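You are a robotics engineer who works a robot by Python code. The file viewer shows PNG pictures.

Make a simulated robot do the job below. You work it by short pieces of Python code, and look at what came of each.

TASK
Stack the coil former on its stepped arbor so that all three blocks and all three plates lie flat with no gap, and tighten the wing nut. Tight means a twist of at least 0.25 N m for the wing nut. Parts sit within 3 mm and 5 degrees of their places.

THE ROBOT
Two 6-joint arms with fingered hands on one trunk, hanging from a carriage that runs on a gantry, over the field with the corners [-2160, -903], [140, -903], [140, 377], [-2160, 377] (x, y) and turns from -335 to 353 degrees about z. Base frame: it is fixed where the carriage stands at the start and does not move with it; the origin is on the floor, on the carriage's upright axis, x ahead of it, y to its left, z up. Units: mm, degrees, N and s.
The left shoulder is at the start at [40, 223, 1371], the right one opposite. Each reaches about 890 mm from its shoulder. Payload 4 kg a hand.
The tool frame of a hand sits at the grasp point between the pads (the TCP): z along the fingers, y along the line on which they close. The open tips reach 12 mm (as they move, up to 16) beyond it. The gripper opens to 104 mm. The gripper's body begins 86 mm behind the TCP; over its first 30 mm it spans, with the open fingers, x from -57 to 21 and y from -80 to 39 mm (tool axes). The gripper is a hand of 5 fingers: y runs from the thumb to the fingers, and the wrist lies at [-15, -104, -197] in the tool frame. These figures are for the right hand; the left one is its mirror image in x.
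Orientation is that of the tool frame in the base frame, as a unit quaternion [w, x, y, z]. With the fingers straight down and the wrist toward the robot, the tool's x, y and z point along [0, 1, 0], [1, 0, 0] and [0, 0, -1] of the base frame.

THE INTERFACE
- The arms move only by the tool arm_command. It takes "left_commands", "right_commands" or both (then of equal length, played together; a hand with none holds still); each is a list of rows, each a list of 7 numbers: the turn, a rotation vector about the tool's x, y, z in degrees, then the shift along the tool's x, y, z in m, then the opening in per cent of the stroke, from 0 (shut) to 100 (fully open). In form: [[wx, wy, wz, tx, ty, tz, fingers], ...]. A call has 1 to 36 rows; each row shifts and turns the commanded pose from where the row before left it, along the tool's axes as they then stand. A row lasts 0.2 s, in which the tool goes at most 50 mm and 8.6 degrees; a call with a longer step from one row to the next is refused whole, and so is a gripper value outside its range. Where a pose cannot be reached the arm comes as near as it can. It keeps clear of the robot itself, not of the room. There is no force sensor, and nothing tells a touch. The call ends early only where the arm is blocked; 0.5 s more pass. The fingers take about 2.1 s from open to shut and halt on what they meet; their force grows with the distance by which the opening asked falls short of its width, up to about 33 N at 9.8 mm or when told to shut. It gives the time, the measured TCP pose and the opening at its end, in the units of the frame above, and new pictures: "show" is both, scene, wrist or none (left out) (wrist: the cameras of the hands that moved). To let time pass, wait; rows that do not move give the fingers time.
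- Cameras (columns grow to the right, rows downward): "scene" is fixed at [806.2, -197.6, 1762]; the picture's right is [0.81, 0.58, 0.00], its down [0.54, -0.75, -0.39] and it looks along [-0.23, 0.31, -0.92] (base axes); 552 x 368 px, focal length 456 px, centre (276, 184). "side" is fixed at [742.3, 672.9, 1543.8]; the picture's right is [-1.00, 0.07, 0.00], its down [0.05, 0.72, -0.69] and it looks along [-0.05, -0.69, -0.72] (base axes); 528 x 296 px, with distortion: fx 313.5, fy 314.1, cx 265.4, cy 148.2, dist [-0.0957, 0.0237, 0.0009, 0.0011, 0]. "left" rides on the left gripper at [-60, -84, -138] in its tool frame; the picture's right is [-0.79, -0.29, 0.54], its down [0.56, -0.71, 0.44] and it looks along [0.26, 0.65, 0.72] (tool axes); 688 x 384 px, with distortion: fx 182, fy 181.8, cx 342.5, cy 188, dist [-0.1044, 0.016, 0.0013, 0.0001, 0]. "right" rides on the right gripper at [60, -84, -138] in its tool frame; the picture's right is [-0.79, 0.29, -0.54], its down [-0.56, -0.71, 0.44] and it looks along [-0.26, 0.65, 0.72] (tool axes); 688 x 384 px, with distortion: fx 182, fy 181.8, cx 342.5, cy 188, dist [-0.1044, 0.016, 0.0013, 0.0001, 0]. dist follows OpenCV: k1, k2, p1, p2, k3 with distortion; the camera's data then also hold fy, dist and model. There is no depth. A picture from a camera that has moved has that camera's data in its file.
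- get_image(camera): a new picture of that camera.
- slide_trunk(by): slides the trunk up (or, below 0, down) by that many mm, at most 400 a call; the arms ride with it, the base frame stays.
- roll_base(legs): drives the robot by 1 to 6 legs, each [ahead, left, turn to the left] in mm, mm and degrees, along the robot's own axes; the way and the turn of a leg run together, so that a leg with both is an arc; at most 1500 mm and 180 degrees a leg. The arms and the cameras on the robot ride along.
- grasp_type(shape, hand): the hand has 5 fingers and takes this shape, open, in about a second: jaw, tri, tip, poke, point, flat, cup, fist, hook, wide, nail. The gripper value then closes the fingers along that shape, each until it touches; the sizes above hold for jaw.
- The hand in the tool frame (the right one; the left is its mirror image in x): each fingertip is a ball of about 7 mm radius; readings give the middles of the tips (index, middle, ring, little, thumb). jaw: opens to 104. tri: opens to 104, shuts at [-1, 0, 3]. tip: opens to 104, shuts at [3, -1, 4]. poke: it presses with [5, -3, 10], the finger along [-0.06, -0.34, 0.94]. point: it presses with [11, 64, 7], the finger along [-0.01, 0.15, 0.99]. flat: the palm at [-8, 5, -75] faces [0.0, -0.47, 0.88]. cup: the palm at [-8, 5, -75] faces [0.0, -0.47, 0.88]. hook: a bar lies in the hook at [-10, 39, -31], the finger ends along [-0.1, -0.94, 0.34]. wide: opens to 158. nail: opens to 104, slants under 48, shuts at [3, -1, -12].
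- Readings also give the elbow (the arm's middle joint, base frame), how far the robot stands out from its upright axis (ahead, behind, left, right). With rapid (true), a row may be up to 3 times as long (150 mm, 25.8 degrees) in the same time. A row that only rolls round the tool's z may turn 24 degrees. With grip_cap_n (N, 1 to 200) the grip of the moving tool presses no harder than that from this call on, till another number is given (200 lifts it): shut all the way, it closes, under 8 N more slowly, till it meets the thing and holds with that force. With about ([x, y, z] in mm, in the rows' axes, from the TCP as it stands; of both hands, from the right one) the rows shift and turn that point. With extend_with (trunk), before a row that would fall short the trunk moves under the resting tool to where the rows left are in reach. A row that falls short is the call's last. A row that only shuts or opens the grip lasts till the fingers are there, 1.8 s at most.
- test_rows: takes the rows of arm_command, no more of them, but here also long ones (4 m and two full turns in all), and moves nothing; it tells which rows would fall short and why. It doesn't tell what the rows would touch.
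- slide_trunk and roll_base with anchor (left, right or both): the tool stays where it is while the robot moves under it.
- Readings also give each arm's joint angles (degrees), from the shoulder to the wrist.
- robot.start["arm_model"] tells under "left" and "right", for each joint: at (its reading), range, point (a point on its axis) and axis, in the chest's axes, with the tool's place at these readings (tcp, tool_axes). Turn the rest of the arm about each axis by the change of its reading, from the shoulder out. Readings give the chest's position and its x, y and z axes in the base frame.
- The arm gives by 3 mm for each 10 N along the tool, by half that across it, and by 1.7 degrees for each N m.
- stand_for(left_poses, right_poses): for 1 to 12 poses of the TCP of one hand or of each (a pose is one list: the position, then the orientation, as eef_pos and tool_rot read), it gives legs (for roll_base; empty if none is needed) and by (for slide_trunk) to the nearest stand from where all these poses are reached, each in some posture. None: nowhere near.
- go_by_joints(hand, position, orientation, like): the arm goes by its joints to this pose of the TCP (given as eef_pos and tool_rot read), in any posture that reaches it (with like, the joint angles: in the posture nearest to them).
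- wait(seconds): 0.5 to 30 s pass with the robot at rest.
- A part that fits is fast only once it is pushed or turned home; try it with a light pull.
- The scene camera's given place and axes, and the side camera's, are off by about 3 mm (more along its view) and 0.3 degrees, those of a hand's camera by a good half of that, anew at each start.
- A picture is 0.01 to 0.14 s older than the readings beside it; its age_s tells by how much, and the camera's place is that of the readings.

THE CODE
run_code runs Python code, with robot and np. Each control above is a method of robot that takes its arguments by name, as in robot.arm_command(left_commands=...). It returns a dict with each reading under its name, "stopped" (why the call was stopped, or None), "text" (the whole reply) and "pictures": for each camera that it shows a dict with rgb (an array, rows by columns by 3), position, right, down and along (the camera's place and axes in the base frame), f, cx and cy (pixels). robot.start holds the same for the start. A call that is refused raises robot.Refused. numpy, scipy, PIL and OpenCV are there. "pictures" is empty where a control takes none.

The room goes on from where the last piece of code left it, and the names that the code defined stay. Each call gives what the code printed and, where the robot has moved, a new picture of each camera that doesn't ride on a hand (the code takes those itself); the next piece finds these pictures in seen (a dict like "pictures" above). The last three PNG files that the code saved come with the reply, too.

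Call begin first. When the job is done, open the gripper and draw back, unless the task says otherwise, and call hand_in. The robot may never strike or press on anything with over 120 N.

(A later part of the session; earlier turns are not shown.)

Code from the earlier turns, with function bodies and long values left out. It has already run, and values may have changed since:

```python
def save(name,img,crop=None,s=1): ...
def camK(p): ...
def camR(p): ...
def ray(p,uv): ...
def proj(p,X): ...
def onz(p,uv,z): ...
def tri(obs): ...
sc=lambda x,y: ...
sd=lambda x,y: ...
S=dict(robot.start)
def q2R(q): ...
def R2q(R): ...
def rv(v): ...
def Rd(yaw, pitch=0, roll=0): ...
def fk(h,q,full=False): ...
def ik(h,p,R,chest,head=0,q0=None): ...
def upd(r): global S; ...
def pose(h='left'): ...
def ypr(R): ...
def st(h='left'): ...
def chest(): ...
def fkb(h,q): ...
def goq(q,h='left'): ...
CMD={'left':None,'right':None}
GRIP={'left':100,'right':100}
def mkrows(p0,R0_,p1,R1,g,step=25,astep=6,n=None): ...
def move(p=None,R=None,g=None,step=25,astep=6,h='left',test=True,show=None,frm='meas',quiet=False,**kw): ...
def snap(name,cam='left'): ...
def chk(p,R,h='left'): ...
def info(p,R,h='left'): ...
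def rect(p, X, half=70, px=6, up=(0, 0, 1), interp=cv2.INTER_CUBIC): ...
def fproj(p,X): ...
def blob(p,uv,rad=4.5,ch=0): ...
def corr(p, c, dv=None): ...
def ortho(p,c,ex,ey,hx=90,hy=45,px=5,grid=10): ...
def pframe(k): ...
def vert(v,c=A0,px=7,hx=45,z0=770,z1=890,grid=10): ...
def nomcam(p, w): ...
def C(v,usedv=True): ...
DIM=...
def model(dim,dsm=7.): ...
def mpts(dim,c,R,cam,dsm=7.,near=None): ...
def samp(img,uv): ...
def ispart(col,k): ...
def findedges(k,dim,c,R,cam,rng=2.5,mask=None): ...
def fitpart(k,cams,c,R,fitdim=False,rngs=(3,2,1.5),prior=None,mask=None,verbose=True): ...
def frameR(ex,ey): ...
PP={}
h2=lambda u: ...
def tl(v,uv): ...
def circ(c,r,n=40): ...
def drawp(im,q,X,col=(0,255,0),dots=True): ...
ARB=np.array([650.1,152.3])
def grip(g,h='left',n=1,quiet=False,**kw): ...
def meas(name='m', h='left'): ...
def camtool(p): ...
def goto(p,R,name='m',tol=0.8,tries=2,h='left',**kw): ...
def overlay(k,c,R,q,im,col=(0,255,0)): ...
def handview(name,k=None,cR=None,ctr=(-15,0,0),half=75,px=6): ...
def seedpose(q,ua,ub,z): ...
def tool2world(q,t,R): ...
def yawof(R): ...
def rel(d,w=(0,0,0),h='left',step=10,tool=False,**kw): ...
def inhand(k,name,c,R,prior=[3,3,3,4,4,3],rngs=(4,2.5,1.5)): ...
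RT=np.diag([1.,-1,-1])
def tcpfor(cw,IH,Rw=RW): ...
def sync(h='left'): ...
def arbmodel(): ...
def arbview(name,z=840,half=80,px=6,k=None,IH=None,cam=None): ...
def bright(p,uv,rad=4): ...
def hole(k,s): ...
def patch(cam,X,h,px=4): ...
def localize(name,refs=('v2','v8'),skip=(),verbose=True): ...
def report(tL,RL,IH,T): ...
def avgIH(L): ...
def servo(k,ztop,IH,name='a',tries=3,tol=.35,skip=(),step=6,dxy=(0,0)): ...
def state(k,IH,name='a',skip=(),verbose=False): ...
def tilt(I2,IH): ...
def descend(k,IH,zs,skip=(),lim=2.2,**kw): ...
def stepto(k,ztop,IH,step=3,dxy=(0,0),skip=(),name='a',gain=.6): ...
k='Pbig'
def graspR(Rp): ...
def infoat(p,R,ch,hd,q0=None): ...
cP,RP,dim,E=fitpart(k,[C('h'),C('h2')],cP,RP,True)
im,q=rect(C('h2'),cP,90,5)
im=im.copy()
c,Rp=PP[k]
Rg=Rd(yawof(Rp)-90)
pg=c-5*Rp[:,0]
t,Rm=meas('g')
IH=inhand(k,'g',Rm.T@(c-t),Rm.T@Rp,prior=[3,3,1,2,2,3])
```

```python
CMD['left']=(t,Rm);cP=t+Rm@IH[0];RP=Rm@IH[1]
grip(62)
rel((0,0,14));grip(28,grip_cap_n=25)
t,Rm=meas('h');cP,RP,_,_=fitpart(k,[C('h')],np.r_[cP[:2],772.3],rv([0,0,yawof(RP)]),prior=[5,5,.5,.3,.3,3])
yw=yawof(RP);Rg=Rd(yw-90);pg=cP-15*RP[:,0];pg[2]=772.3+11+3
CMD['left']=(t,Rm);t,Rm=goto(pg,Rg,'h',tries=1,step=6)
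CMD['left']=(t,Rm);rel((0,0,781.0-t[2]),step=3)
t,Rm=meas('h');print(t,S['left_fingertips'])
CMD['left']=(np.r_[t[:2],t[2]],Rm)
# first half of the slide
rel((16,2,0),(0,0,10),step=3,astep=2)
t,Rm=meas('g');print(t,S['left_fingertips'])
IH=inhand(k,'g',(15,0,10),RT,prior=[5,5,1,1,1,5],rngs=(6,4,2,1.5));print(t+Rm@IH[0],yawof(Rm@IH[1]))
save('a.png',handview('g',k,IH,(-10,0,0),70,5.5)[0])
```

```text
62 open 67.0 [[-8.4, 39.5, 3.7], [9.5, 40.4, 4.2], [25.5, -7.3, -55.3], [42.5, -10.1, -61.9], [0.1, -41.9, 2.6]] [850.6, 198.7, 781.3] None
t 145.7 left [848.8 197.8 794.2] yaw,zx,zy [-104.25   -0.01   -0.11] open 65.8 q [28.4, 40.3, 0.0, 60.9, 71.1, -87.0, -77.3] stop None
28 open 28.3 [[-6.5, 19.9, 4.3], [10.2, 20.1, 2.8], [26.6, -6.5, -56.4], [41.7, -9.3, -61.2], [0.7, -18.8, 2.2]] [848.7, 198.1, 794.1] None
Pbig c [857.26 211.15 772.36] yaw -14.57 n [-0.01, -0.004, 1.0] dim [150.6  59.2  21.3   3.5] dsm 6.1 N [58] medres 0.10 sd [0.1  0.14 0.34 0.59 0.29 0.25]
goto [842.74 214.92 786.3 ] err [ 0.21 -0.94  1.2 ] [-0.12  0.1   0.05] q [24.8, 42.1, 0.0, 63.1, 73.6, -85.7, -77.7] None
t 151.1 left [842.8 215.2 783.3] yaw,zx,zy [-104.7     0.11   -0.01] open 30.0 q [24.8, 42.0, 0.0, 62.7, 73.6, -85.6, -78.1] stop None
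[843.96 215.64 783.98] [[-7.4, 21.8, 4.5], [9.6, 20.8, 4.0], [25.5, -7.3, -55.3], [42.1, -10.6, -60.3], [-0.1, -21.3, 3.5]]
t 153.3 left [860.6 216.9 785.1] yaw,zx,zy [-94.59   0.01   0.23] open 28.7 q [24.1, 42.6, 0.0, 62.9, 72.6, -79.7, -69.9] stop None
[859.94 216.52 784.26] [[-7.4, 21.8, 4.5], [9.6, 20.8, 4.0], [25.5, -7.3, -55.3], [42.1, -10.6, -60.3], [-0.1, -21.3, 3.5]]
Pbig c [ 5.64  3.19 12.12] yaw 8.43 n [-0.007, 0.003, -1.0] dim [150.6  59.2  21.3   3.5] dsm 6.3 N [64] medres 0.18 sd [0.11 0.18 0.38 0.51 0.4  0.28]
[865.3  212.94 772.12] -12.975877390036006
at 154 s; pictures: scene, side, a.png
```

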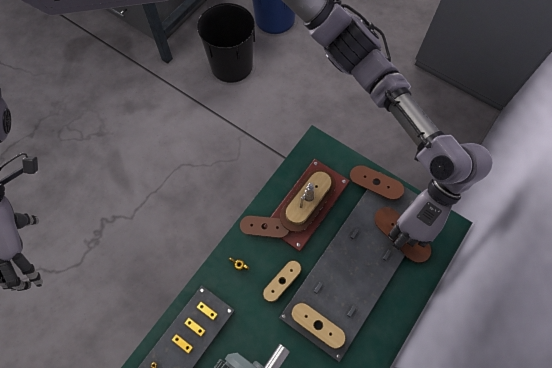

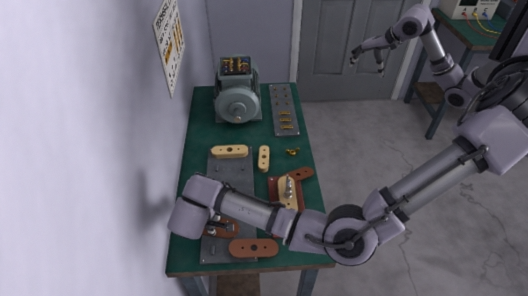

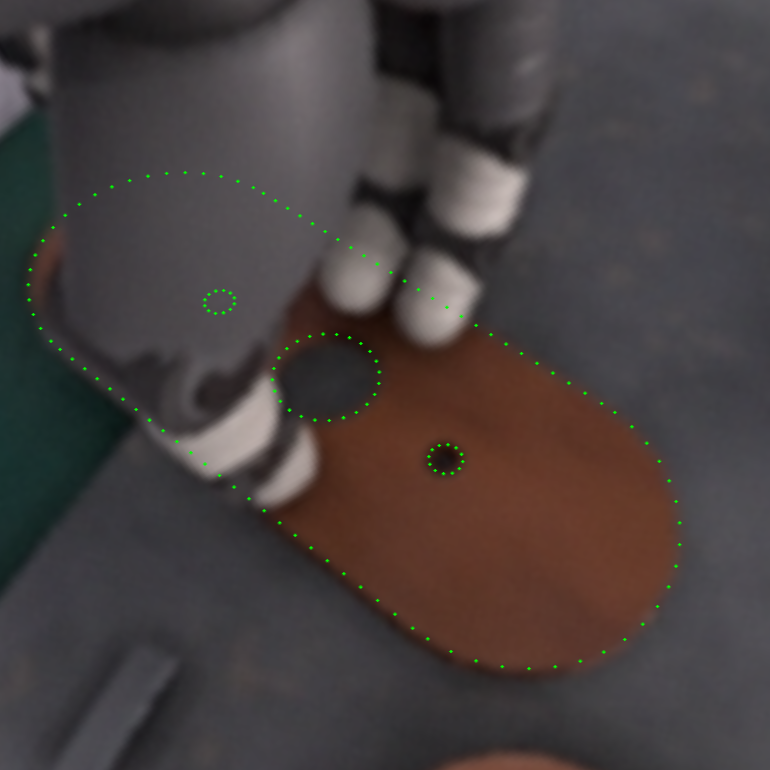

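```python
def path(wps,h='left',start=None,**kw):
    # wps: list of (p,R,step,astep[,grip]); played in one call from the measured pose
    p0,Rc=start or CMD[h];rows=[]
    for w in wps:
        if len(w)>4: GRIP[h]=w[4]
        rows+=mkrows(p0,Rc,w[0],w[1],GRIP[h],w[2],w[3]);p0,Rc=np.array(w[0],float),w[1]
    assert len(rows)<=36,len(rows)
    upd(robot.arm_command(**{h+'_commands':rows},**kw));CMD[h]=(p0,Rc);st(h)
cP=t+Rm@IH[0];yw=yawof(Rm@IH[1]);CMD['left']=(t,Rm)
def drag(cP,yw,cT,yT,s=-14,zc=784.3,press=3.):
    ex=lambda a:np.array([np.cos(np.radians(a)),np.sin(np.radians(a)),0])
    a=np.r_[cP[:2],0]+s*ex(yw);b=np.r_[cT[:2],0]+s*ex(yT);Z=lambda z:np.array([0,0,z])
    Ra,Rb=Rd(yw-90),Rd(yT-90);p0,Rc=CMD['left']
    path([(np.r_[p0[:2],zc+5],Rc,6,6),(a+Z(zc+5),Ra,10,5),(a+Z(zc-press),Ra,3,6),(a+Z(zc-press),Ra,3,6),(b+Z(zc-press),Rb,2.5,2),(b+Z(zc-press),Rb,3,6),(b+Z(zc+10),Rb,4,6)])
drag(cP,yw,np.array([882,210]),5)
t,Rm=meas('g')
IH=inhand(k,'g',(14,0,22),RT,prior=[5,5,1,1,1,5],rngs=(8,6,4,2,1.5));print(t+Rm@IH[0],yawof(Rm@IH[1]))
save('a.png',handview('g',k,IH,(-0,0,20),80,5)[0])
```

```text
t 158.4 left [867.9 209.5 790.1] yaw,zx,zy [-85.19   0.     0.  ] open 29.2 q [21.2, 43.2, 0.0, 67.8, 70.9, -73.8, -58.7] stop None
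Pbig c [ 6.11 -2.72 17.86] yaw 16.87 n [0.002, -0.0, -1.0] dim [150.6  59.2  21.3   3.5] dsm 6.3 N [79] medres 0.18 sd [0.1  0.15 0.5  0.59 0.64 0.22]
[873.22 213.24 771.75] -12.104123175191326
at 159 s; pictures: scene, side, a.png
```

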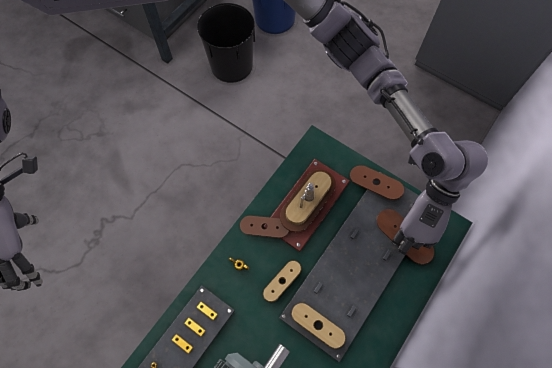

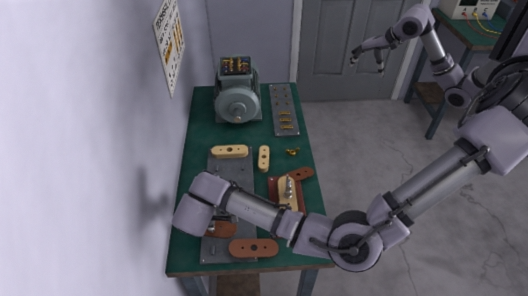

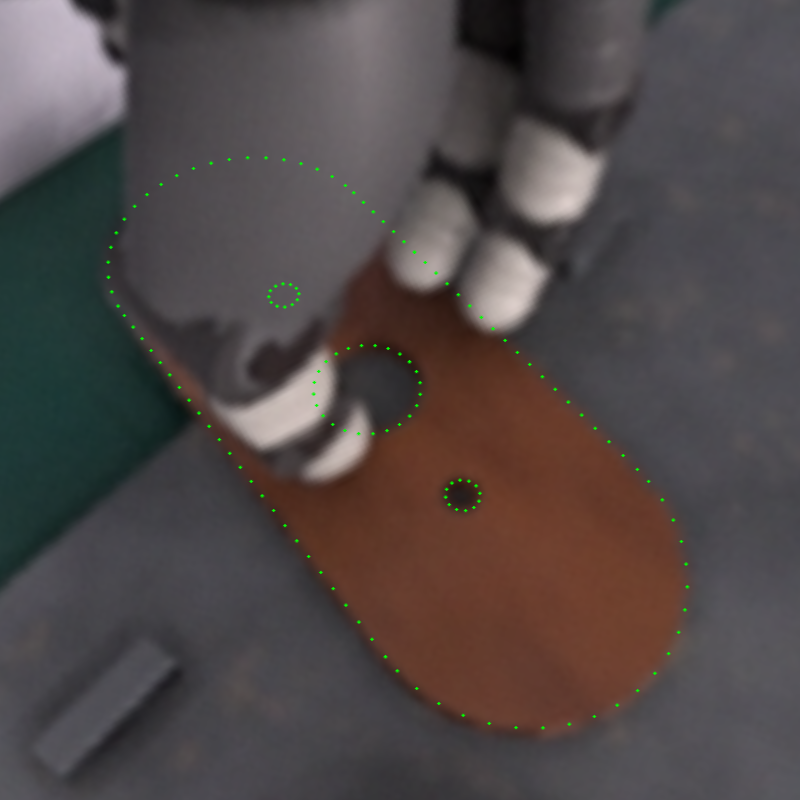

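```python
cP=t+Rm@IH[0];yw=yawof(Rm@IH[1]);CMD['left']=(t,Rm)
Rg=Rd(-100);th0=np.array([841.7,263,0]);ty=Rg[:,1]
p0=th0+48*ty+[0,0,780.6]
move(t+[0,0,12],Rm,frm='cmd');grip(80)
move(p0+[0,0,15],Rg,frm='cmd');print(S['left_fingertips'])
t,Rm=goto(p0+[0,0,6],Rg,'h',tries=2,step=5,tol=.6)
CMD['left']=(t,Rm)
path([(p0,Rg,3,6),(p0+[0,-25,0],Rg,2.5,6),(p0+[0,-25,0],Rg,3,6),(p0+[0,-21,0],Rg,3,6),(p0+[0,-21,20],Rg,7,6)])
t,Rm=meas('g')
cP,RP,_,_=fitpart(k,[C('g')],(874,207,772.2),rv([0,0,5]),prior=[5,5,.5,.3,.3,6],rngs=(8,6,4,2,1.5))
save('a.png',handview('g',k,(Rm.T@(cP-t),Rm.T@RP),(10,0,30),90,5)[0])
```

```text
t 159.5 left [866.6 209.  801.4] yaw,zx,zy [-85.19   0.     0.  ] open 29.2 q [20.7, 44.2, 0.0, 70.1, 71.5, -74.4, -56.9] stop None
80 open 84.3 [[-10.2, 48.7, 4.2], [9.8, 48.0, 3.7], [25.5, -7.3, -55.3], [42.1, -10.0, -62.9], [0.8, -49.7, 3.8]] [866.6, 209.2, 801.2] None
t 161.9 left [832.9 213.4 795.1] yaw,zx,zy [-99.87   0.08  -0.35] open 84.4 q [18.6, 44.9, 0.0, 72.1, 76.7, -81.1, -68.8] stop None
[[-10.2, 48.7, 4.2], [9.8, 48.0, 3.7], [25.5, -7.3, -55.3], [42.1, -10.0, -62.9], [0.8, -49.7, 3.8]]
goto [833.36 215.73 786.6 ] err [-0.04  0.12 -1.45] [-0.   -0.22  0.34] q [19.3, 44.2, 0.0, 70.1, 76.2, -81.6, -70.4] None
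t 169.5 left [832.7 196.7 800.8] yaw,zx,zy [-99.76   0.08  -0.35] open 84.5 q [20.4, 43.0, 0.0, 72.6, 74.2, -82.2, -67.0] stop None
Pbig c [876.8  203.37 772.51] yaw 0.64 n [-0.01, 0.001, 1.0] dim [150.6  59.2  21.3   3.5] dsm 6.1 N [83] medres 0.17 sd [0.11 0.16 0.32 0.26 0.22 0.17]
at 170 s; pictures: scene, side, a.png
```

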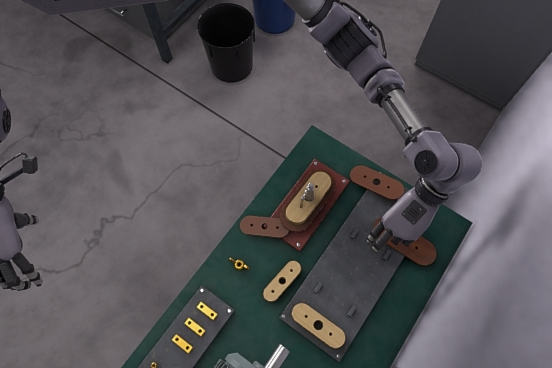

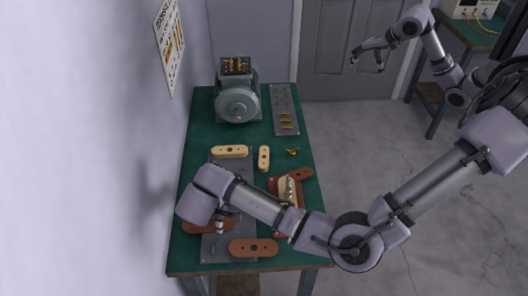

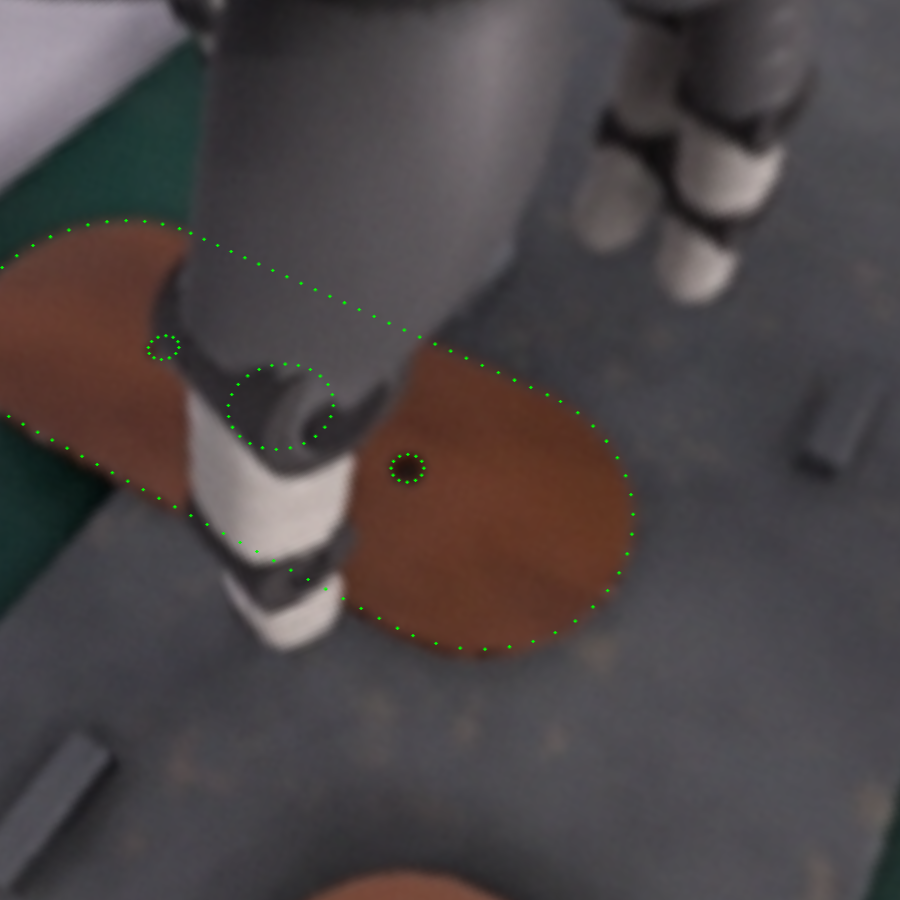

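```python
def push(a,b,yaw=-100,z=780.8):
    Rg=Rd(yaw);off=-np.array(S['left_fingertips'][4])*[1,1,0];A=np.r_[a,z]+Rg@off;B=np.r_[b,z]+Rg@off;d=(B-A)/np.linalg.norm(B-A)
    t,Rm=goto(A+[0,0,13],Rg,'h',tries=1,step=10,tol=.7);CMD['left']=(t,Rm)
    path([(A,Rg,4,6),(B,Rg,2.5,6),(B,Rg,3,6),(B-4*d,Rg,3,6),(B-4*d+[0,0,20],Rg,7,6)])
def look(k,c,yw,z=772.3,name='g',rngs=(8,6,4,2,1.5)):
    t,Rm=meas(name);CMD['left']=(t,Rm)
    c,R,_,_=fitpart(k,[C(name)],np.r_[c[:2],z],rv([0,0,yw]),prior=[5,5,.5,.3,.3,6],rngs=rngs)
    im,q=rect(C(name),c,90,4.2);im=im.copy();overlay(k,c,R,q,im);return c,R,im
CMD['left']=(t,Rm)
push((835,245),(835,230.5))
cP,RP,im1=look(k,(877,200),6)
e=cP-RP[:,0]*(75.3+6.5);push((e-RP[:,0]*6)[:2],(e+RP[:,0]*(887-cP[0]+1))[:2])
cP,RP,im2=look(k,cP+RP[:,0]*(887-cP[0]),yawof(RP))
save('a.png',np.hstack([im1,im2]))
```

```text
goto [825.58 196.19 793.8 ] err [ 1.01  0.08 -0.6 ] [-0.24  0.05  0.12] q [18.7, 42.7, 0.0, 74.3, 73.9, -81.6, -66.5] None
t 175.6 left [828.4 187.4 801.2] yaw,zx,zy [-100.1     0.21   -0.25] open 84.5 q [19.9, 42.2, 0.0, 74.7, 73.2, -82.2, -65.6] stop None
Pbig c [878.24 201.21 771.82] yaw 4.94 n [-0.003, 0.002, 1.0] dim [150.6  59.2  21.3   3.5] dsm 6.0 N [90] medres 0.14 sd [0.14 0.18 0.35 0.26 0.25 0.2 ]
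goto [781.34 144.84 793.8 ] err [ 0.96 -1.06  0.18] [-0.05 -0.2  -0.25] q [14.4, 37.8, 0.0, 86.3, 68.1, -81.0, -56.6] None
t 183.3 left [794.1 146.8 800.7] yaw,zx,zy [-100.21    0.22   -0.13] open 84.5 q [16.6, 38.1, 0.0, 83.8, 68.8, -81.7, -58.4] stop None
Pbig c [887.79 200.25 773.62] yaw 5.54 n [-0.006, 0.008, 1.0] dim [150.6  59.2  21.3   3.5] dsm 5.9 N [106] medres 0.17 sd [0.33 0.09 0.42 0.5  0.16 0.11]
at 184 s; pictures: scene, side, a.png
```

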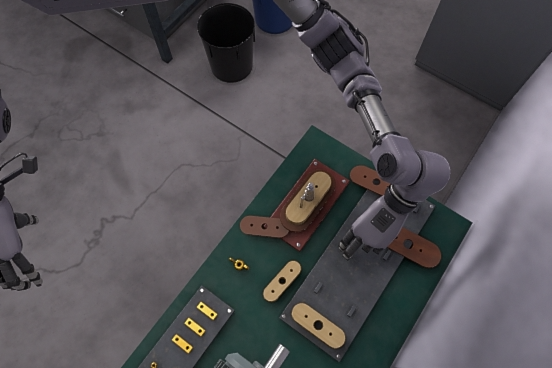

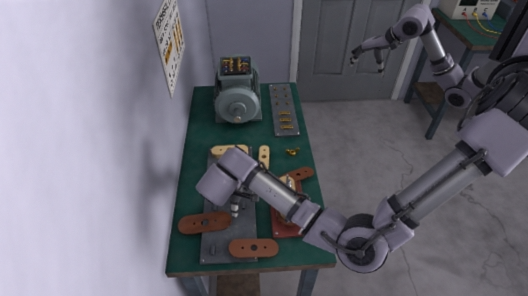

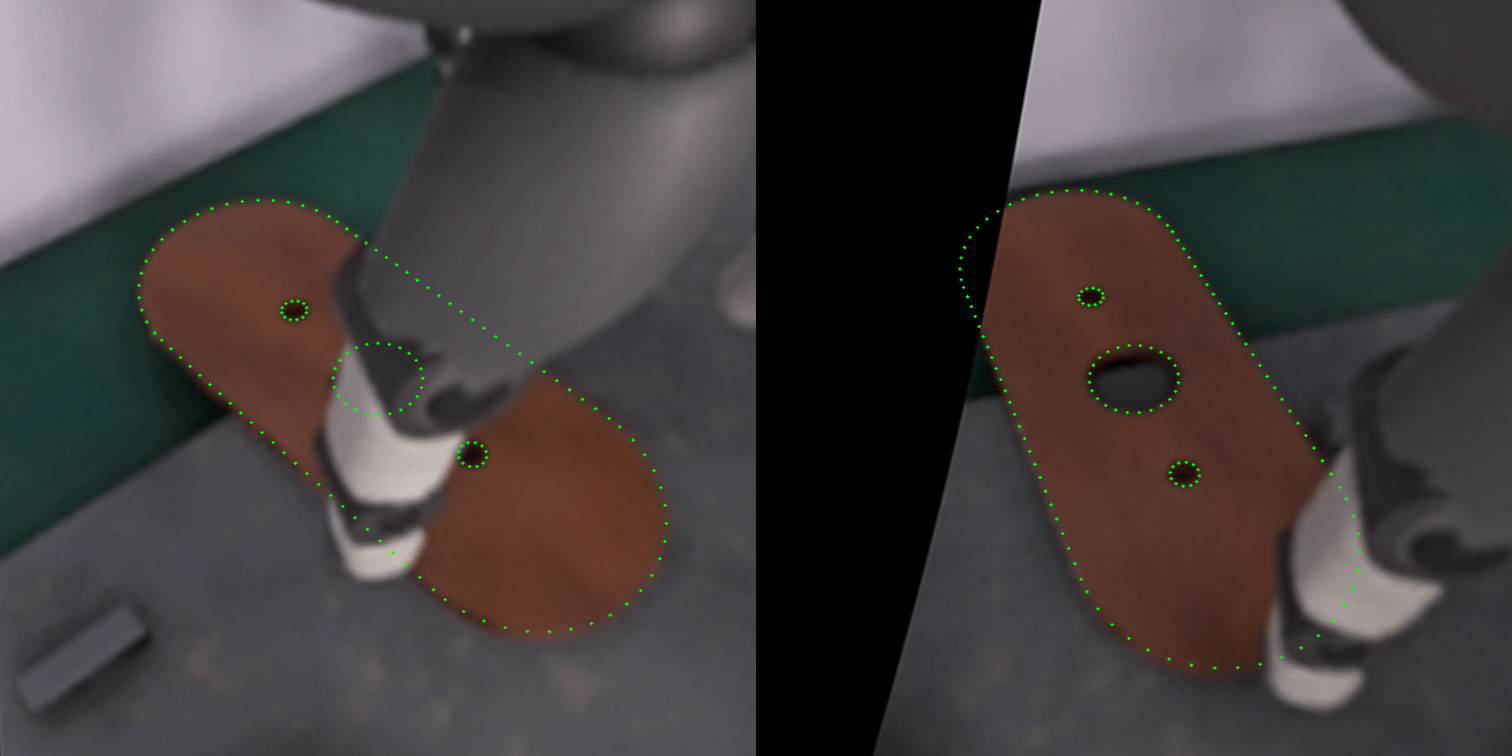

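```python
c=np.array([888.5,200.2,772.2]);Rp=rv([0,0,5.5]);Rg=Rd(5.5-90,-1);pg=c+21*Rp[:,0];pg[2]=773.5
info(pg,Rg);info(pg+[0,0,25],Rg)
print(robot.test_rows(left_commands=mkrows(*CMD['left'],pg+[0,0,25],Rg,70)+mkrows(pg+[0,0,25],Rg,pg,Rg,70))['text'])
move(pg+[0,0,27],Rg,frm='cmd',g=70)
t,Rm=goto(pg+[0,0,22],Rg,'h',tries=1)
c2,R2,im=look(k,c,5.5,772.2,'h',(4,2,1.5));print('in tool',Rm.T@(c2-t),S['left_fingertips'])
save('a.png',handview('h',k,(Rm.T@(c2-t),Rm.T@R2),(-15,0,20),85,5)[0])
```

```text
q [ 39.27  37.99   0.    40.3   64.87 -73.93 -74.08] 0.0 38.3 elbow [ 603.55  336.68 1049.83] wrist [914.07 311.04 968.88] cam [841.4  282.46 910.01]
q [ 36.09  39.83   0.    48.82  66.12 -76.35 -68.36] 0.0 38.6 elbow [ 599.    353.34 1044.93] wrist [914.07 311.03 993.88] cam [841.4  282.46 935.01]
every row is in reach
left fingertips at the last pose, as now bent (base frame): [[904.0, 152.0, 771.0], [924.0, 154.0, 771.0], [934.0, 212.0, 830.0], [950.0, 217.0, 837.0], [904.0, 251.0, 771.0]]
t 185.6 left [909.7 202.5 803.1] yaw,zx,zy [-84.61   0.04  -0.92] open 73.7 q [36.2, 40.2, 0.0, 49.2, 66.2, -76.9, -68.0] stop None
goto [909.4  202.21 795.5 ] err [-0.09 -0.67 -0.02] [-0.22  0.05  0.1 ] q [36.4, 39.7, 0.0, 48.0, 65.8, -76.2, -68.9] None
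Pbig c [887.64 201.03 772.43] yaw 5.98 n [-0.026, -0.002, 1.0] dim [150.6  59.2  21.3   3.5] dsm 6.0 N [113] medres 0.18 sd [0.11 0.14 0.28 0.23 0.43 0.29]
in tool [-21.97  -0.52  23.06] [[-9.0, 42.6, 4.1], [10.1, 42.6, 4.1], [26.1, -7.0, -55.5], [42.1, -10.0, -62.9], [-0.6, -44.5, 3.0]]
at 188 s; pictures: scene, side, a.png
```

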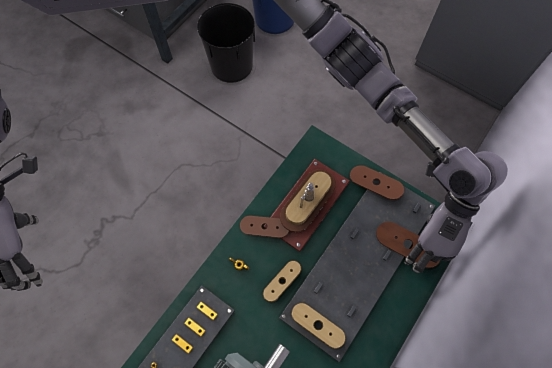

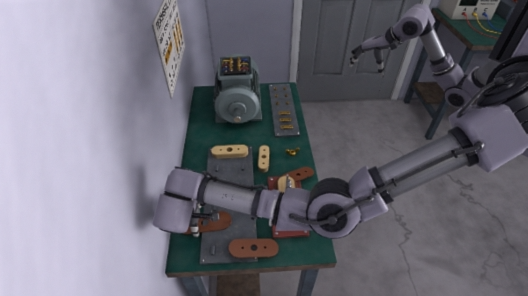

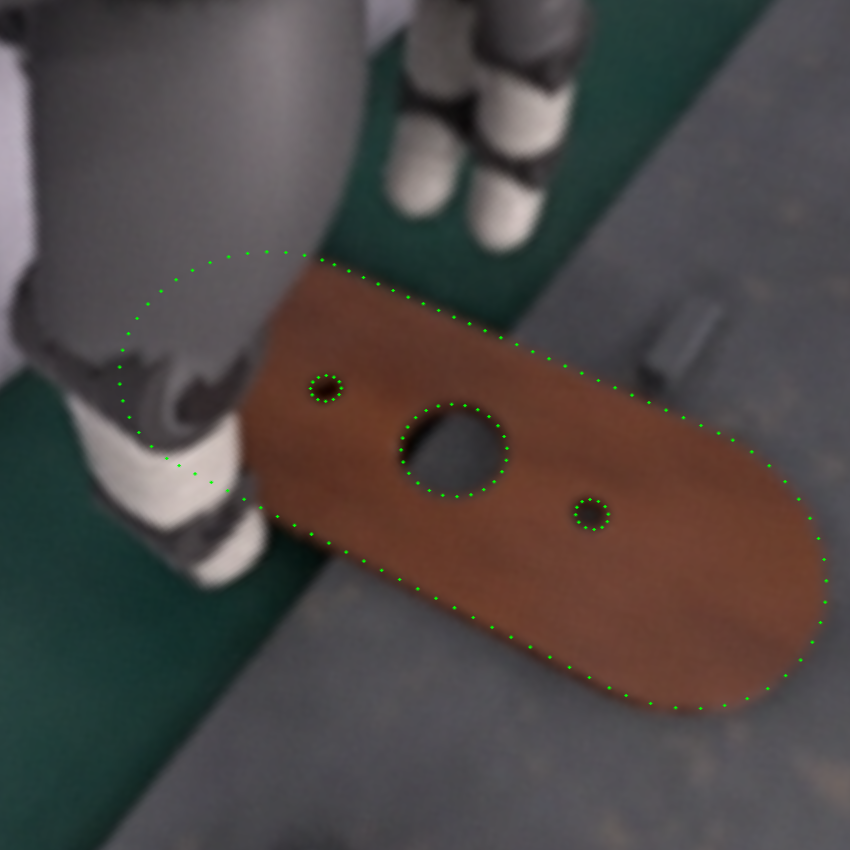

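```python
t,Rm=goto(pg,Rg,'h',tries=2,step=5,tol=.6);print(S['left_fingertips'])
grip(51,grip_cap_n=12)
t,Rm=meas('g');print(t,S['left_opening'],S['left_fingertips'])
IH=inhand(k,'g',Rm.T@(c2-t),Rm.T@Rp,prior=[3,3,1,2,2,3]);print(t+Rm@IH[0],(Rm@IH[1])[:,2])
save('a.png',handview('g',k,IH,(-15,0,0),75,5.5)[0])
```

```text
goto [909.4  202.21 773.5 ] err [-0.55  0.48  0.36] [ 0.16 -0.29 -0.07] q [40.3, 37.8, 0.0, 38.5, 64.8, -73.9, -74.9] None
[[-9.0, 42.6, 4.1], [10.1, 42.6, 4.1], [26.1, -7.0, -55.5], [42.1, -10.0, -62.9], [-0.6, -44.5, 3.0]]
51 open 53.6 [[-8.6, 33.7, 3.6], [11.0, 33.3, 3.9], [25.6, -6.8, -60.5], [42.1, -10.3, -67.5], [-0.5, -36.0, 2.2]] [910.1, 201.3, 773.3] None
[910.05 201.65 773.07] 54.7 [[-8.9, 33.5, 3.9], [11.0, 33.3, 3.9], [26.8, -6.1, -63.6], [42.8, -8.0, -69.5], [-0.5, -36.0, 2.2]]
Pbig c [-22.13  -0.83   0.91] yaw 0.36 n [-0.013, 0.02, -1.0] dim [150.6  59.2  21.3   3.5] dsm 6.1 N [99] medres 0.18 sd [0.1  0.14 0.25 0.28 0.32 0.23]
[887.94 200.31 772.26] [-0.01 -0.    1.  ]
at 193 s; pictures: scene, side, a.png
```

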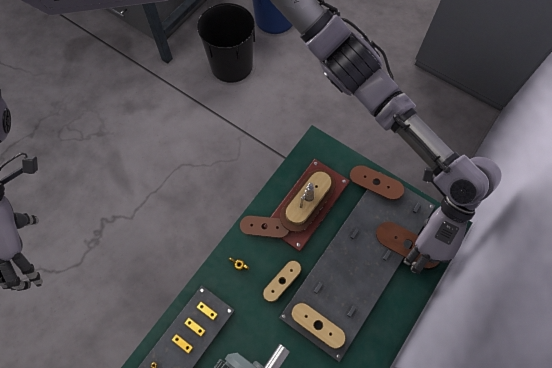

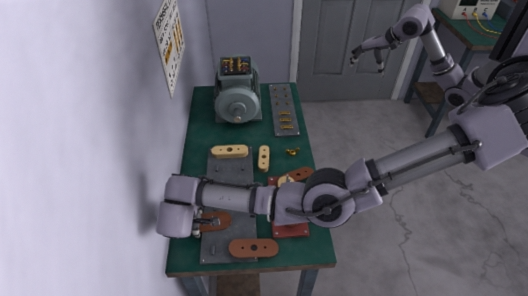

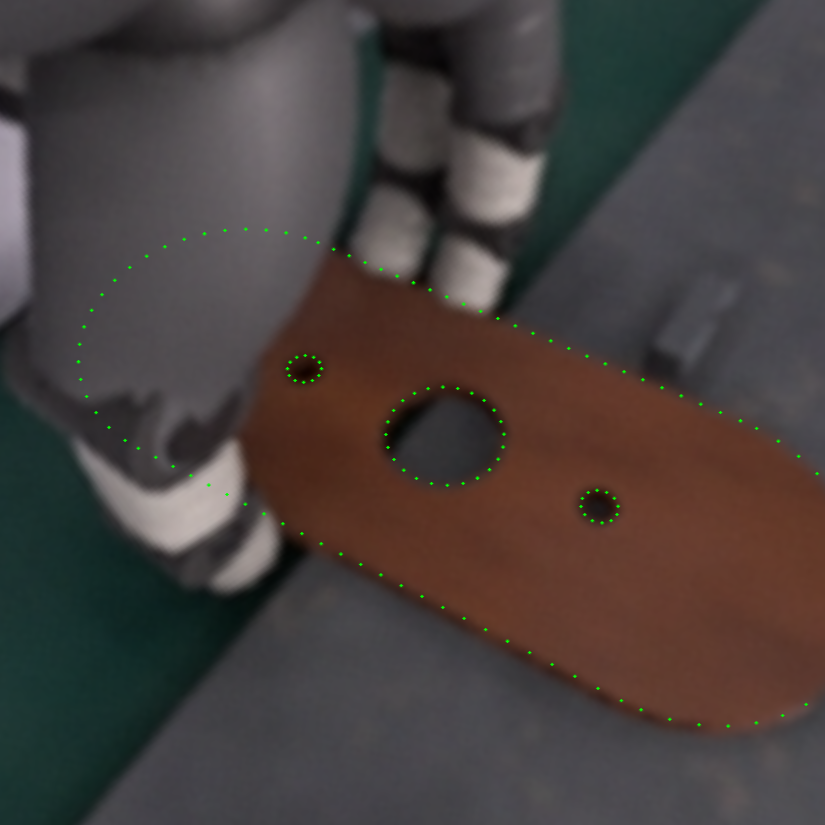

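```python
CMD['left']=(t,Rm);rel((0,0,12),step=4)
for i in range(2):
    t,Rm=meas('g');I2=inhand(k,'g',*IH);print(t+Rm@I2[0],S['left_opening'],S['left_fingertips'])
save('a.png',handview('g',k,I2,(-15,0,0),75,5.5)[0])
```

```text
t 194.3 left [909.7 202.4 786.6] yaw,zx,zy [-84.38  -0.17  -1.16] open 54.4 q [38.1, 38.9, 0.0, 43.8, 65.6, -75.3, -71.5] stop None
Pbig c [-22.1   -0.99   3.17] yaw 0.71 n [-0.084, 0.002, -0.996] dim [150.6  59.2  21.3   3.5] dsm 5.6 N [100] medres 0.13 sd [0.08 0.14 0.26 0.3  0.3  0.2 ]
[887.9  200.58 783.18] 54.9 [[-8.9, 33.5, 3.9], [11.0, 33.3, 3.9], [27.5, -5.6, -65.7], [42.4, -6.6, -70.0], [0.0, -36.8, 2.5]]
Pbig c [-22.21  -1.11   2.21] yaw 0.47 n [-0.06, -0.002, -0.998] dim [150.6  59.2  21.3   3.5] dsm 5.7 N [98] medres 0.14 sd [0.09 0.16 0.29 0.3  0.34 0.23]
[887.78 200.6  784.14] 54.9 [[-8.9, 33.5, 3.9], [11.0, 33.3, 3.9], [26.5, -5.6, -66.4], [43.2, -7.4, -70.9], [0.0, -36.8, 2.5]]
at 195 s; pictures: scene, side, a.png
```

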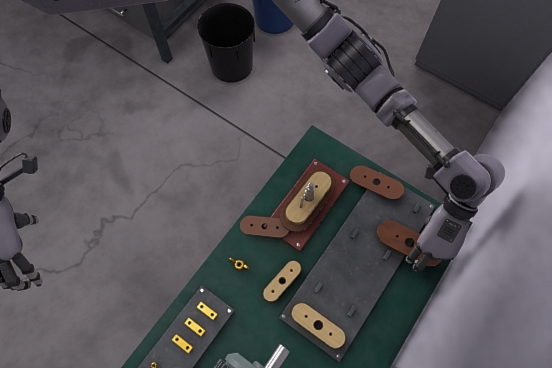

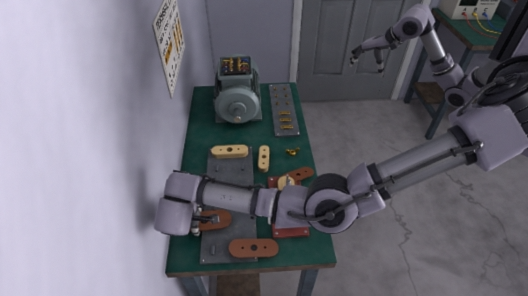

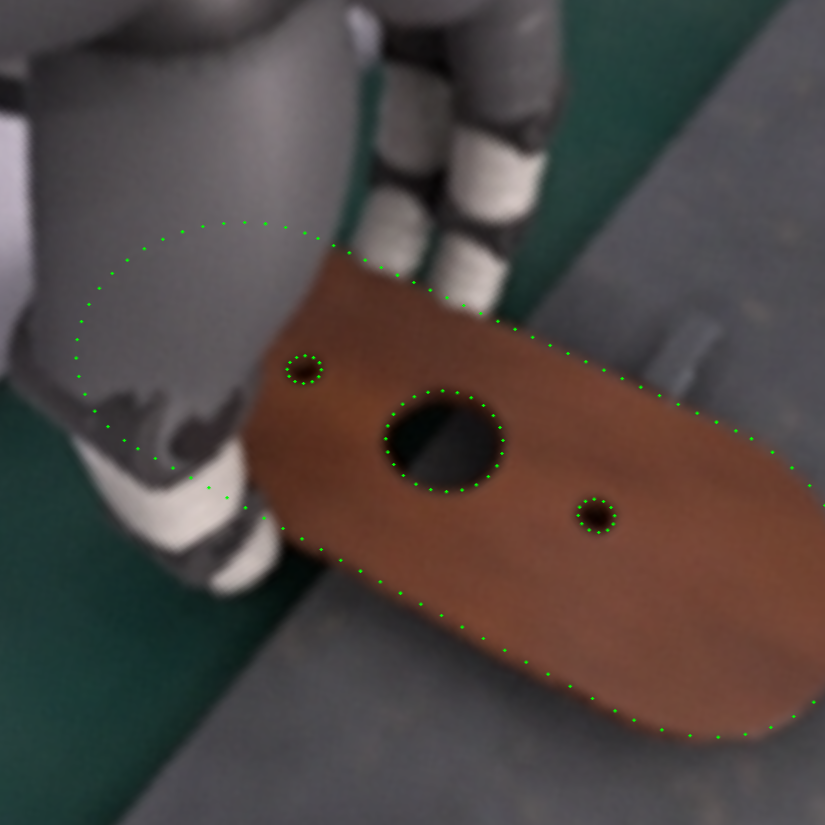

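```python
grip(46,grip_cap_n=12)
for i in range(4):
    upd(robot.wait(seconds=0.7));t,Rm=meas('g');I2=inhand(k,'g',*I2);print(t+Rm@I2[0],S['left_opening'],S['left_fingertips'])
```

```text
46 open 52.6 [[-8.9, 33.5, 3.9], [10.3, 33.5, 4.2], [27.2, -5.6, -65.2], [42.3, -7.4, -69.5], [-0.2, -35.8, 2.5]] [910.5, 202.1, 785.8] None
Pbig c [-22.22  -0.91   2.39] yaw 0.16 n [-0.08, 0.007, -0.997] dim [150.6  59.2  21.3   3.5] dsm 5.6 N [101] medres 0.12 sd [0.1  0.13 0.24 0.28 0.33 0.23]
[887.79 200.5  783.97] 52.5 [[-8.9, 33.5, 3.9], [10.3, 33.5, 4.2], [27.2, -5.6, -65.2], [43.1, -7.2, -71.7], [-0.2, -35.8, 2.5]]
Pbig c [-22.16  -0.82   2.49] yaw 0.34 n [-0.078, 0.005, -0.997] dim [150.6  59.2  21.3   3.5] dsm 5.6 N [102] medres 0.09 sd [0.09 0.14 0.27 0.29 0.31 0.22]
[887.86 200.41 783.87] 52.5 [[-8.9, 33.5, 3.9], [10.3, 33.5, 4.2], [27.2, -5.6, -65.2], [43.1, -7.2, -71.7], [-0.2, -35.8, 2.5]]
Pbig c [-22.15  -0.85   2.43] yaw 0.29 n [-0.078, 0.008, -0.997] dim [150.6  59.2  21.3   3.5] dsm 5.6 N [105] medres 0.13 sd [0.09 0.14 0.24 0.28 0.29 0.22]
[887.86 200.44 783.93] 52.5 [[-8.9, 33.5, 3.9], [10.3, 33.5, 4.2], [27.2, -5.6, -65.2], [43.1, -7.2, -71.7], [-0.2, -35.8, 2.5]]
Pbig c [-22.17  -0.78   2.47] yaw 0.31 n [-0.08, 0.003, -0.997] dim [150.6  59.2  21.3   3.5] dsm 5.7 N [102] medres 0.10 sd [0.09 0.14 0.26 0.28 0.3  0.21]
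[887.85 200.37 783.89] 52.5 [[-8.9, 33.5, 3.9], [10.3, 33.5, 4.2], [27.2, -5.6, -65.2], [43.1, -7.2, -71.7], [-0.2, -35.8, 2.5]]
at 201 s; pictures: scene, side
```

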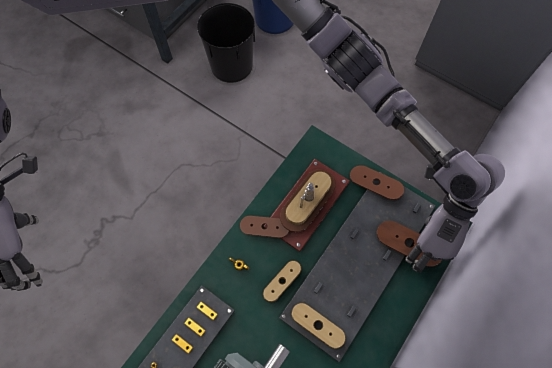

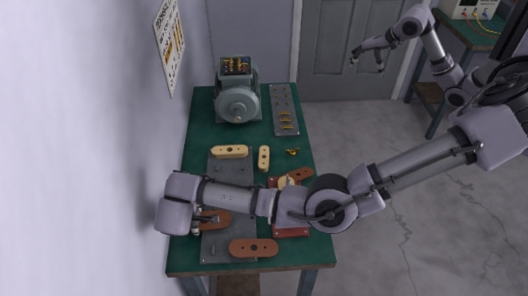

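```python
IH=I2;CMD['left']=(t,Rm)
rel((-20,0,50),step=12)
p1,R1=tcpfor((800,170,910),IH,rv([0,0,20]));info(p1,R1);move(p1,R1,frm='cmd',step=15,astep=4)
upd(robot.slide_trunk(by=35,anchor='left'));st();print(S['chest position'])
t,Rm=meas('g');IH=inhand(k,'g',*IH);CMD['left']=(t,Rm)
p,R=tcpfor((ARB[0],ARB[1],910),IH);info(p,R)
move(p,R,frm='cmd',step=15,astep=4)
p,R=tcpfor((ARB[0],ARB[1],895),IH);t,Rm=goto(p,R,'a',tries=1,step=6)
IH=state(k,IH,verbose=True)
save('a.png',arbview('a',860,80,6))
```

```text
t 202.1 left [891.9 200.7 836.9] yaw,zx,zy [-84.27   0.05  -1.03] open 52.5 q [27.5, 44.3, 0.0, 66.3, 70.6, -78.1, -56.7] stop None
q [ 10.25  55.27   0.    99.75  71.45 -71.01 -15.49] 0.0 44.0 elbow [ 561.02  479.06 1053.07] wrist [ 813.61  286.15 1105.8 ] cam [ 746.15  239.26 1052.79]
t 203.9 left [821.5 174.8 911.2] yaw,zx,zy [-69.45  -4.17  -2.04] open 52.5 q [10.2, 55.1, 0.0, 99.8, 71.2, -70.8, -15.2] stop None
t 205.2 left [820.5 174.4 910.2] yaw,zx,zy [-69.47  -3.9   -1.64] open 52.5 q [9.5, 50.9, 0.0, 96.8, 67.9, -69.7, -18.8] stop None
[129.6, 193.4, 1274.0]
Pbig c [-22.    -1.04   2.76] yaw 0.79 n [-0.082, 0.013, -0.997] dim [150.6  59.2  21.3   3.5] dsm 6.7 N [83] medres 0.16 sd [0.18 0.15 0.28 0.33 0.51 0.32]
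q [ -7.35   6.75   0.   132.42 -17.76 -95.27  43.36] 0.0 11.6 elbow [333.88 361.75 931.14] wrist [ 543.53  204.09 1105.  ] cam [ 565.7   124.81 1052.34]
t 209.7 left [650.7 175.3 912. ] yaw,zx,zy [ 0.9   0.36 -4.7 ] open 52.5 q [-7.6, 7.2, 0.0, 132.6, -17.1, -95.6, 43.7] stop None
goto [650.82 174.46 895.96] err [-0.17  0.09  0.43] [0.09 0.28 0.1 ] q [-9.3, 6.2, 0.0, 130.6, -18.4, -91.3, 44.2] None
loc [-0.02 -0.01 -0.03 -0.39 -0.4   0.44] ['scr1', 'Psm_a', 'Psm_b', 'Bsm_a', 'Bsm_b', 'Bsm_c', 'Bmid_c'] rms 0.10
Pbig c [-21.95  -1.47   2.05] yaw 0.25 n [-0.099, 0.021, -0.995] dim [150.6  59.2  21.3   3.5] dsm 6.2 N [80] medres 0.14 sd [0.12 0.21 0.32 0.38 0.4  0.35]
top z 895.7 centre err [-0.77 -0.27] pin err [-0.55 -0.26] normal [0.004, -0.015, 1.0]
at 213 s; pictures: scene, side, a.png
```

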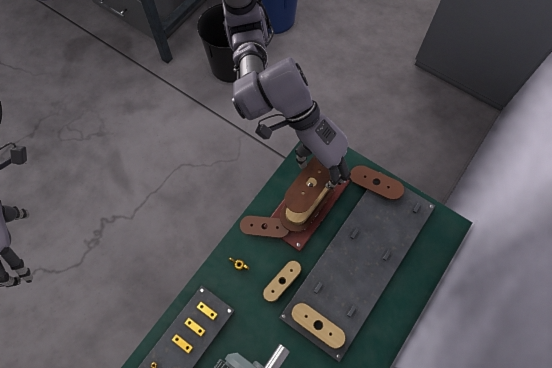

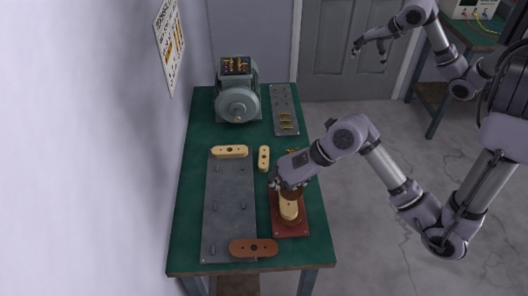

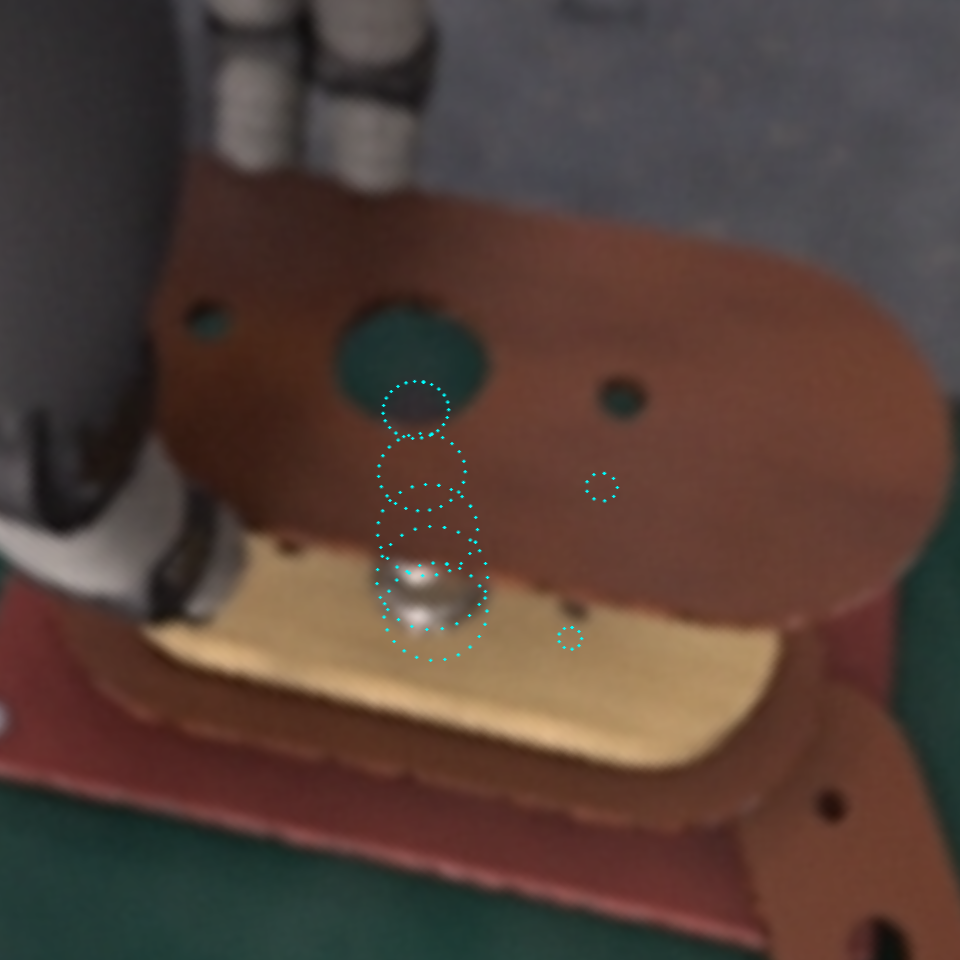

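```python
for kk in ['Pbig','Pmid','Psm']: DIM[kk][3]=4
IH=avgIH([IH,inhand(k,'g',*IH)])
I2=stepto(k,875,IH,step=4);IH=avgIH([IH,I2])
I2=stepto(k,873.5,IH,step=4);IH=avgIH([IH,I2])
save('a.png',arbview('a',870,50,9))
```

```text
Pbig c [-21.88  -0.87   2.86] yaw 0.93 n [-0.079, 0.019, -0.997] dim [150.6  59.2  21.3   4. ] dsm 6.8 N [84] medres 0.15 sd [0.13 0.14 0.26 0.31 0.43 0.27]
-- aim 875 None
Pbig c [-21.84  -1.45   1.91] yaw 0.64 n [-0.098, 0.027, -0.995] dim [150.6  59.2  21.3   4. ] dsm 6.0 N [72] medres 0.17 sd [0.12 0.2  0.29 0.39 0.41 0.38]
top z 875.0 centre err [-1.47 -1.05] pin err [-1.46 -1.05] normal [0.009, -0.015, 1.0]
   tcp err [-1.16 -1.22 -0.35]
-- aim 873.5 None
Pbig c [-21.93  -1.25   2.23] yaw 0.62 n [-0.098, 0.026, -0.995] dim [150.6  59.2  21.3   4. ] dsm 6.2 N [75] medres 0.16 sd [0.12 0.19 0.29 0.38 0.36 0.31]
top z 873.4 centre err [ 0.65 -0.14] pin err [ 0.66 -0.14] normal [0.004, -0.008, 1.0]
   tcp err [ 0.6  -0.12 -0.01]
at 216 s; pictures: scene, side, a.png
```

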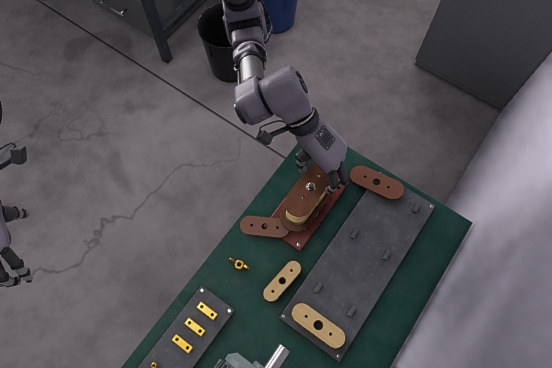

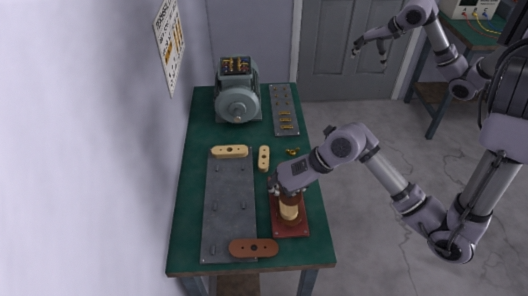

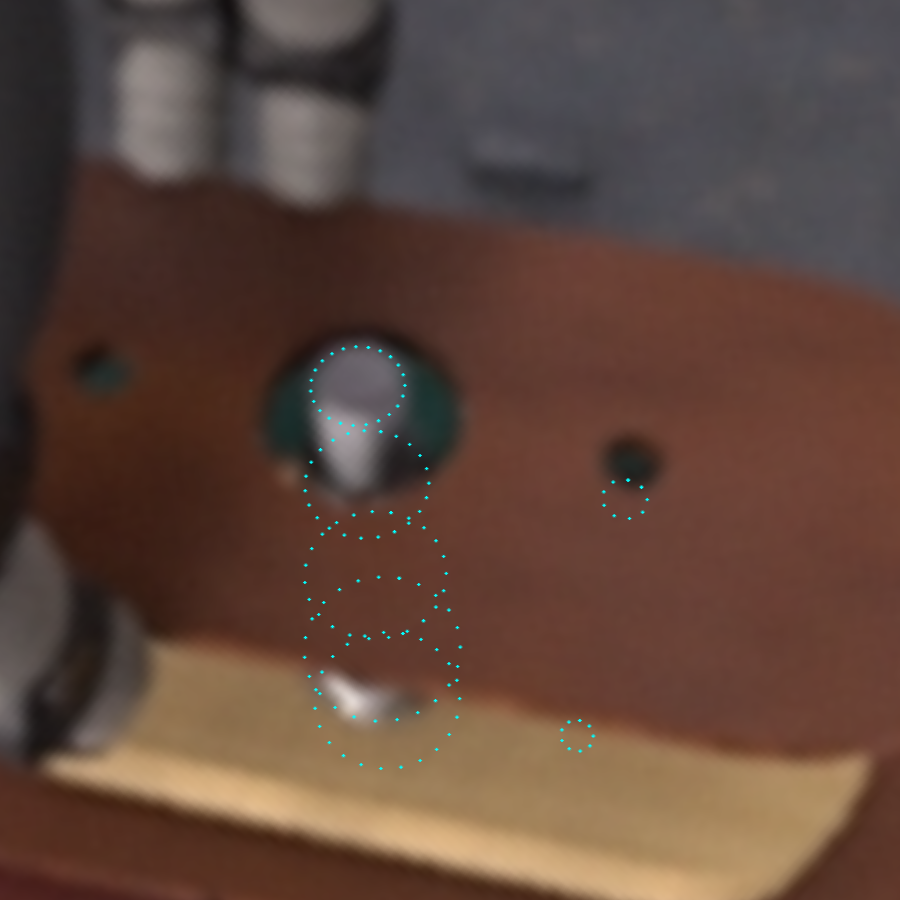

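```python
I2=stepto(k,866.5,IH,step=2.5);print(tilt(I2,IH))
save('a.png',arbview('a',870,50,9))
```

```text
-- aim 866.5 None
Pbig c [-22.17  -1.51   2.14] yaw 0.46 n [-0.104, 0.018, -0.994] dim [150.6  59.2  21.3   4. ] dsm 6.4 N [57] medres 0.17 sd [0.18 0.24 0.36 0.8  0.53 0.58]
top z 866.7 centre err [-0.88 -0.55] pin err [-0.78 -0.55] normal [-0.003, -0.009, 1.0]
   tcp err [-0.68 -0.32  0.1 ]
0.6181499993574499
at 218 s; pictures: scene, side, a.png
```

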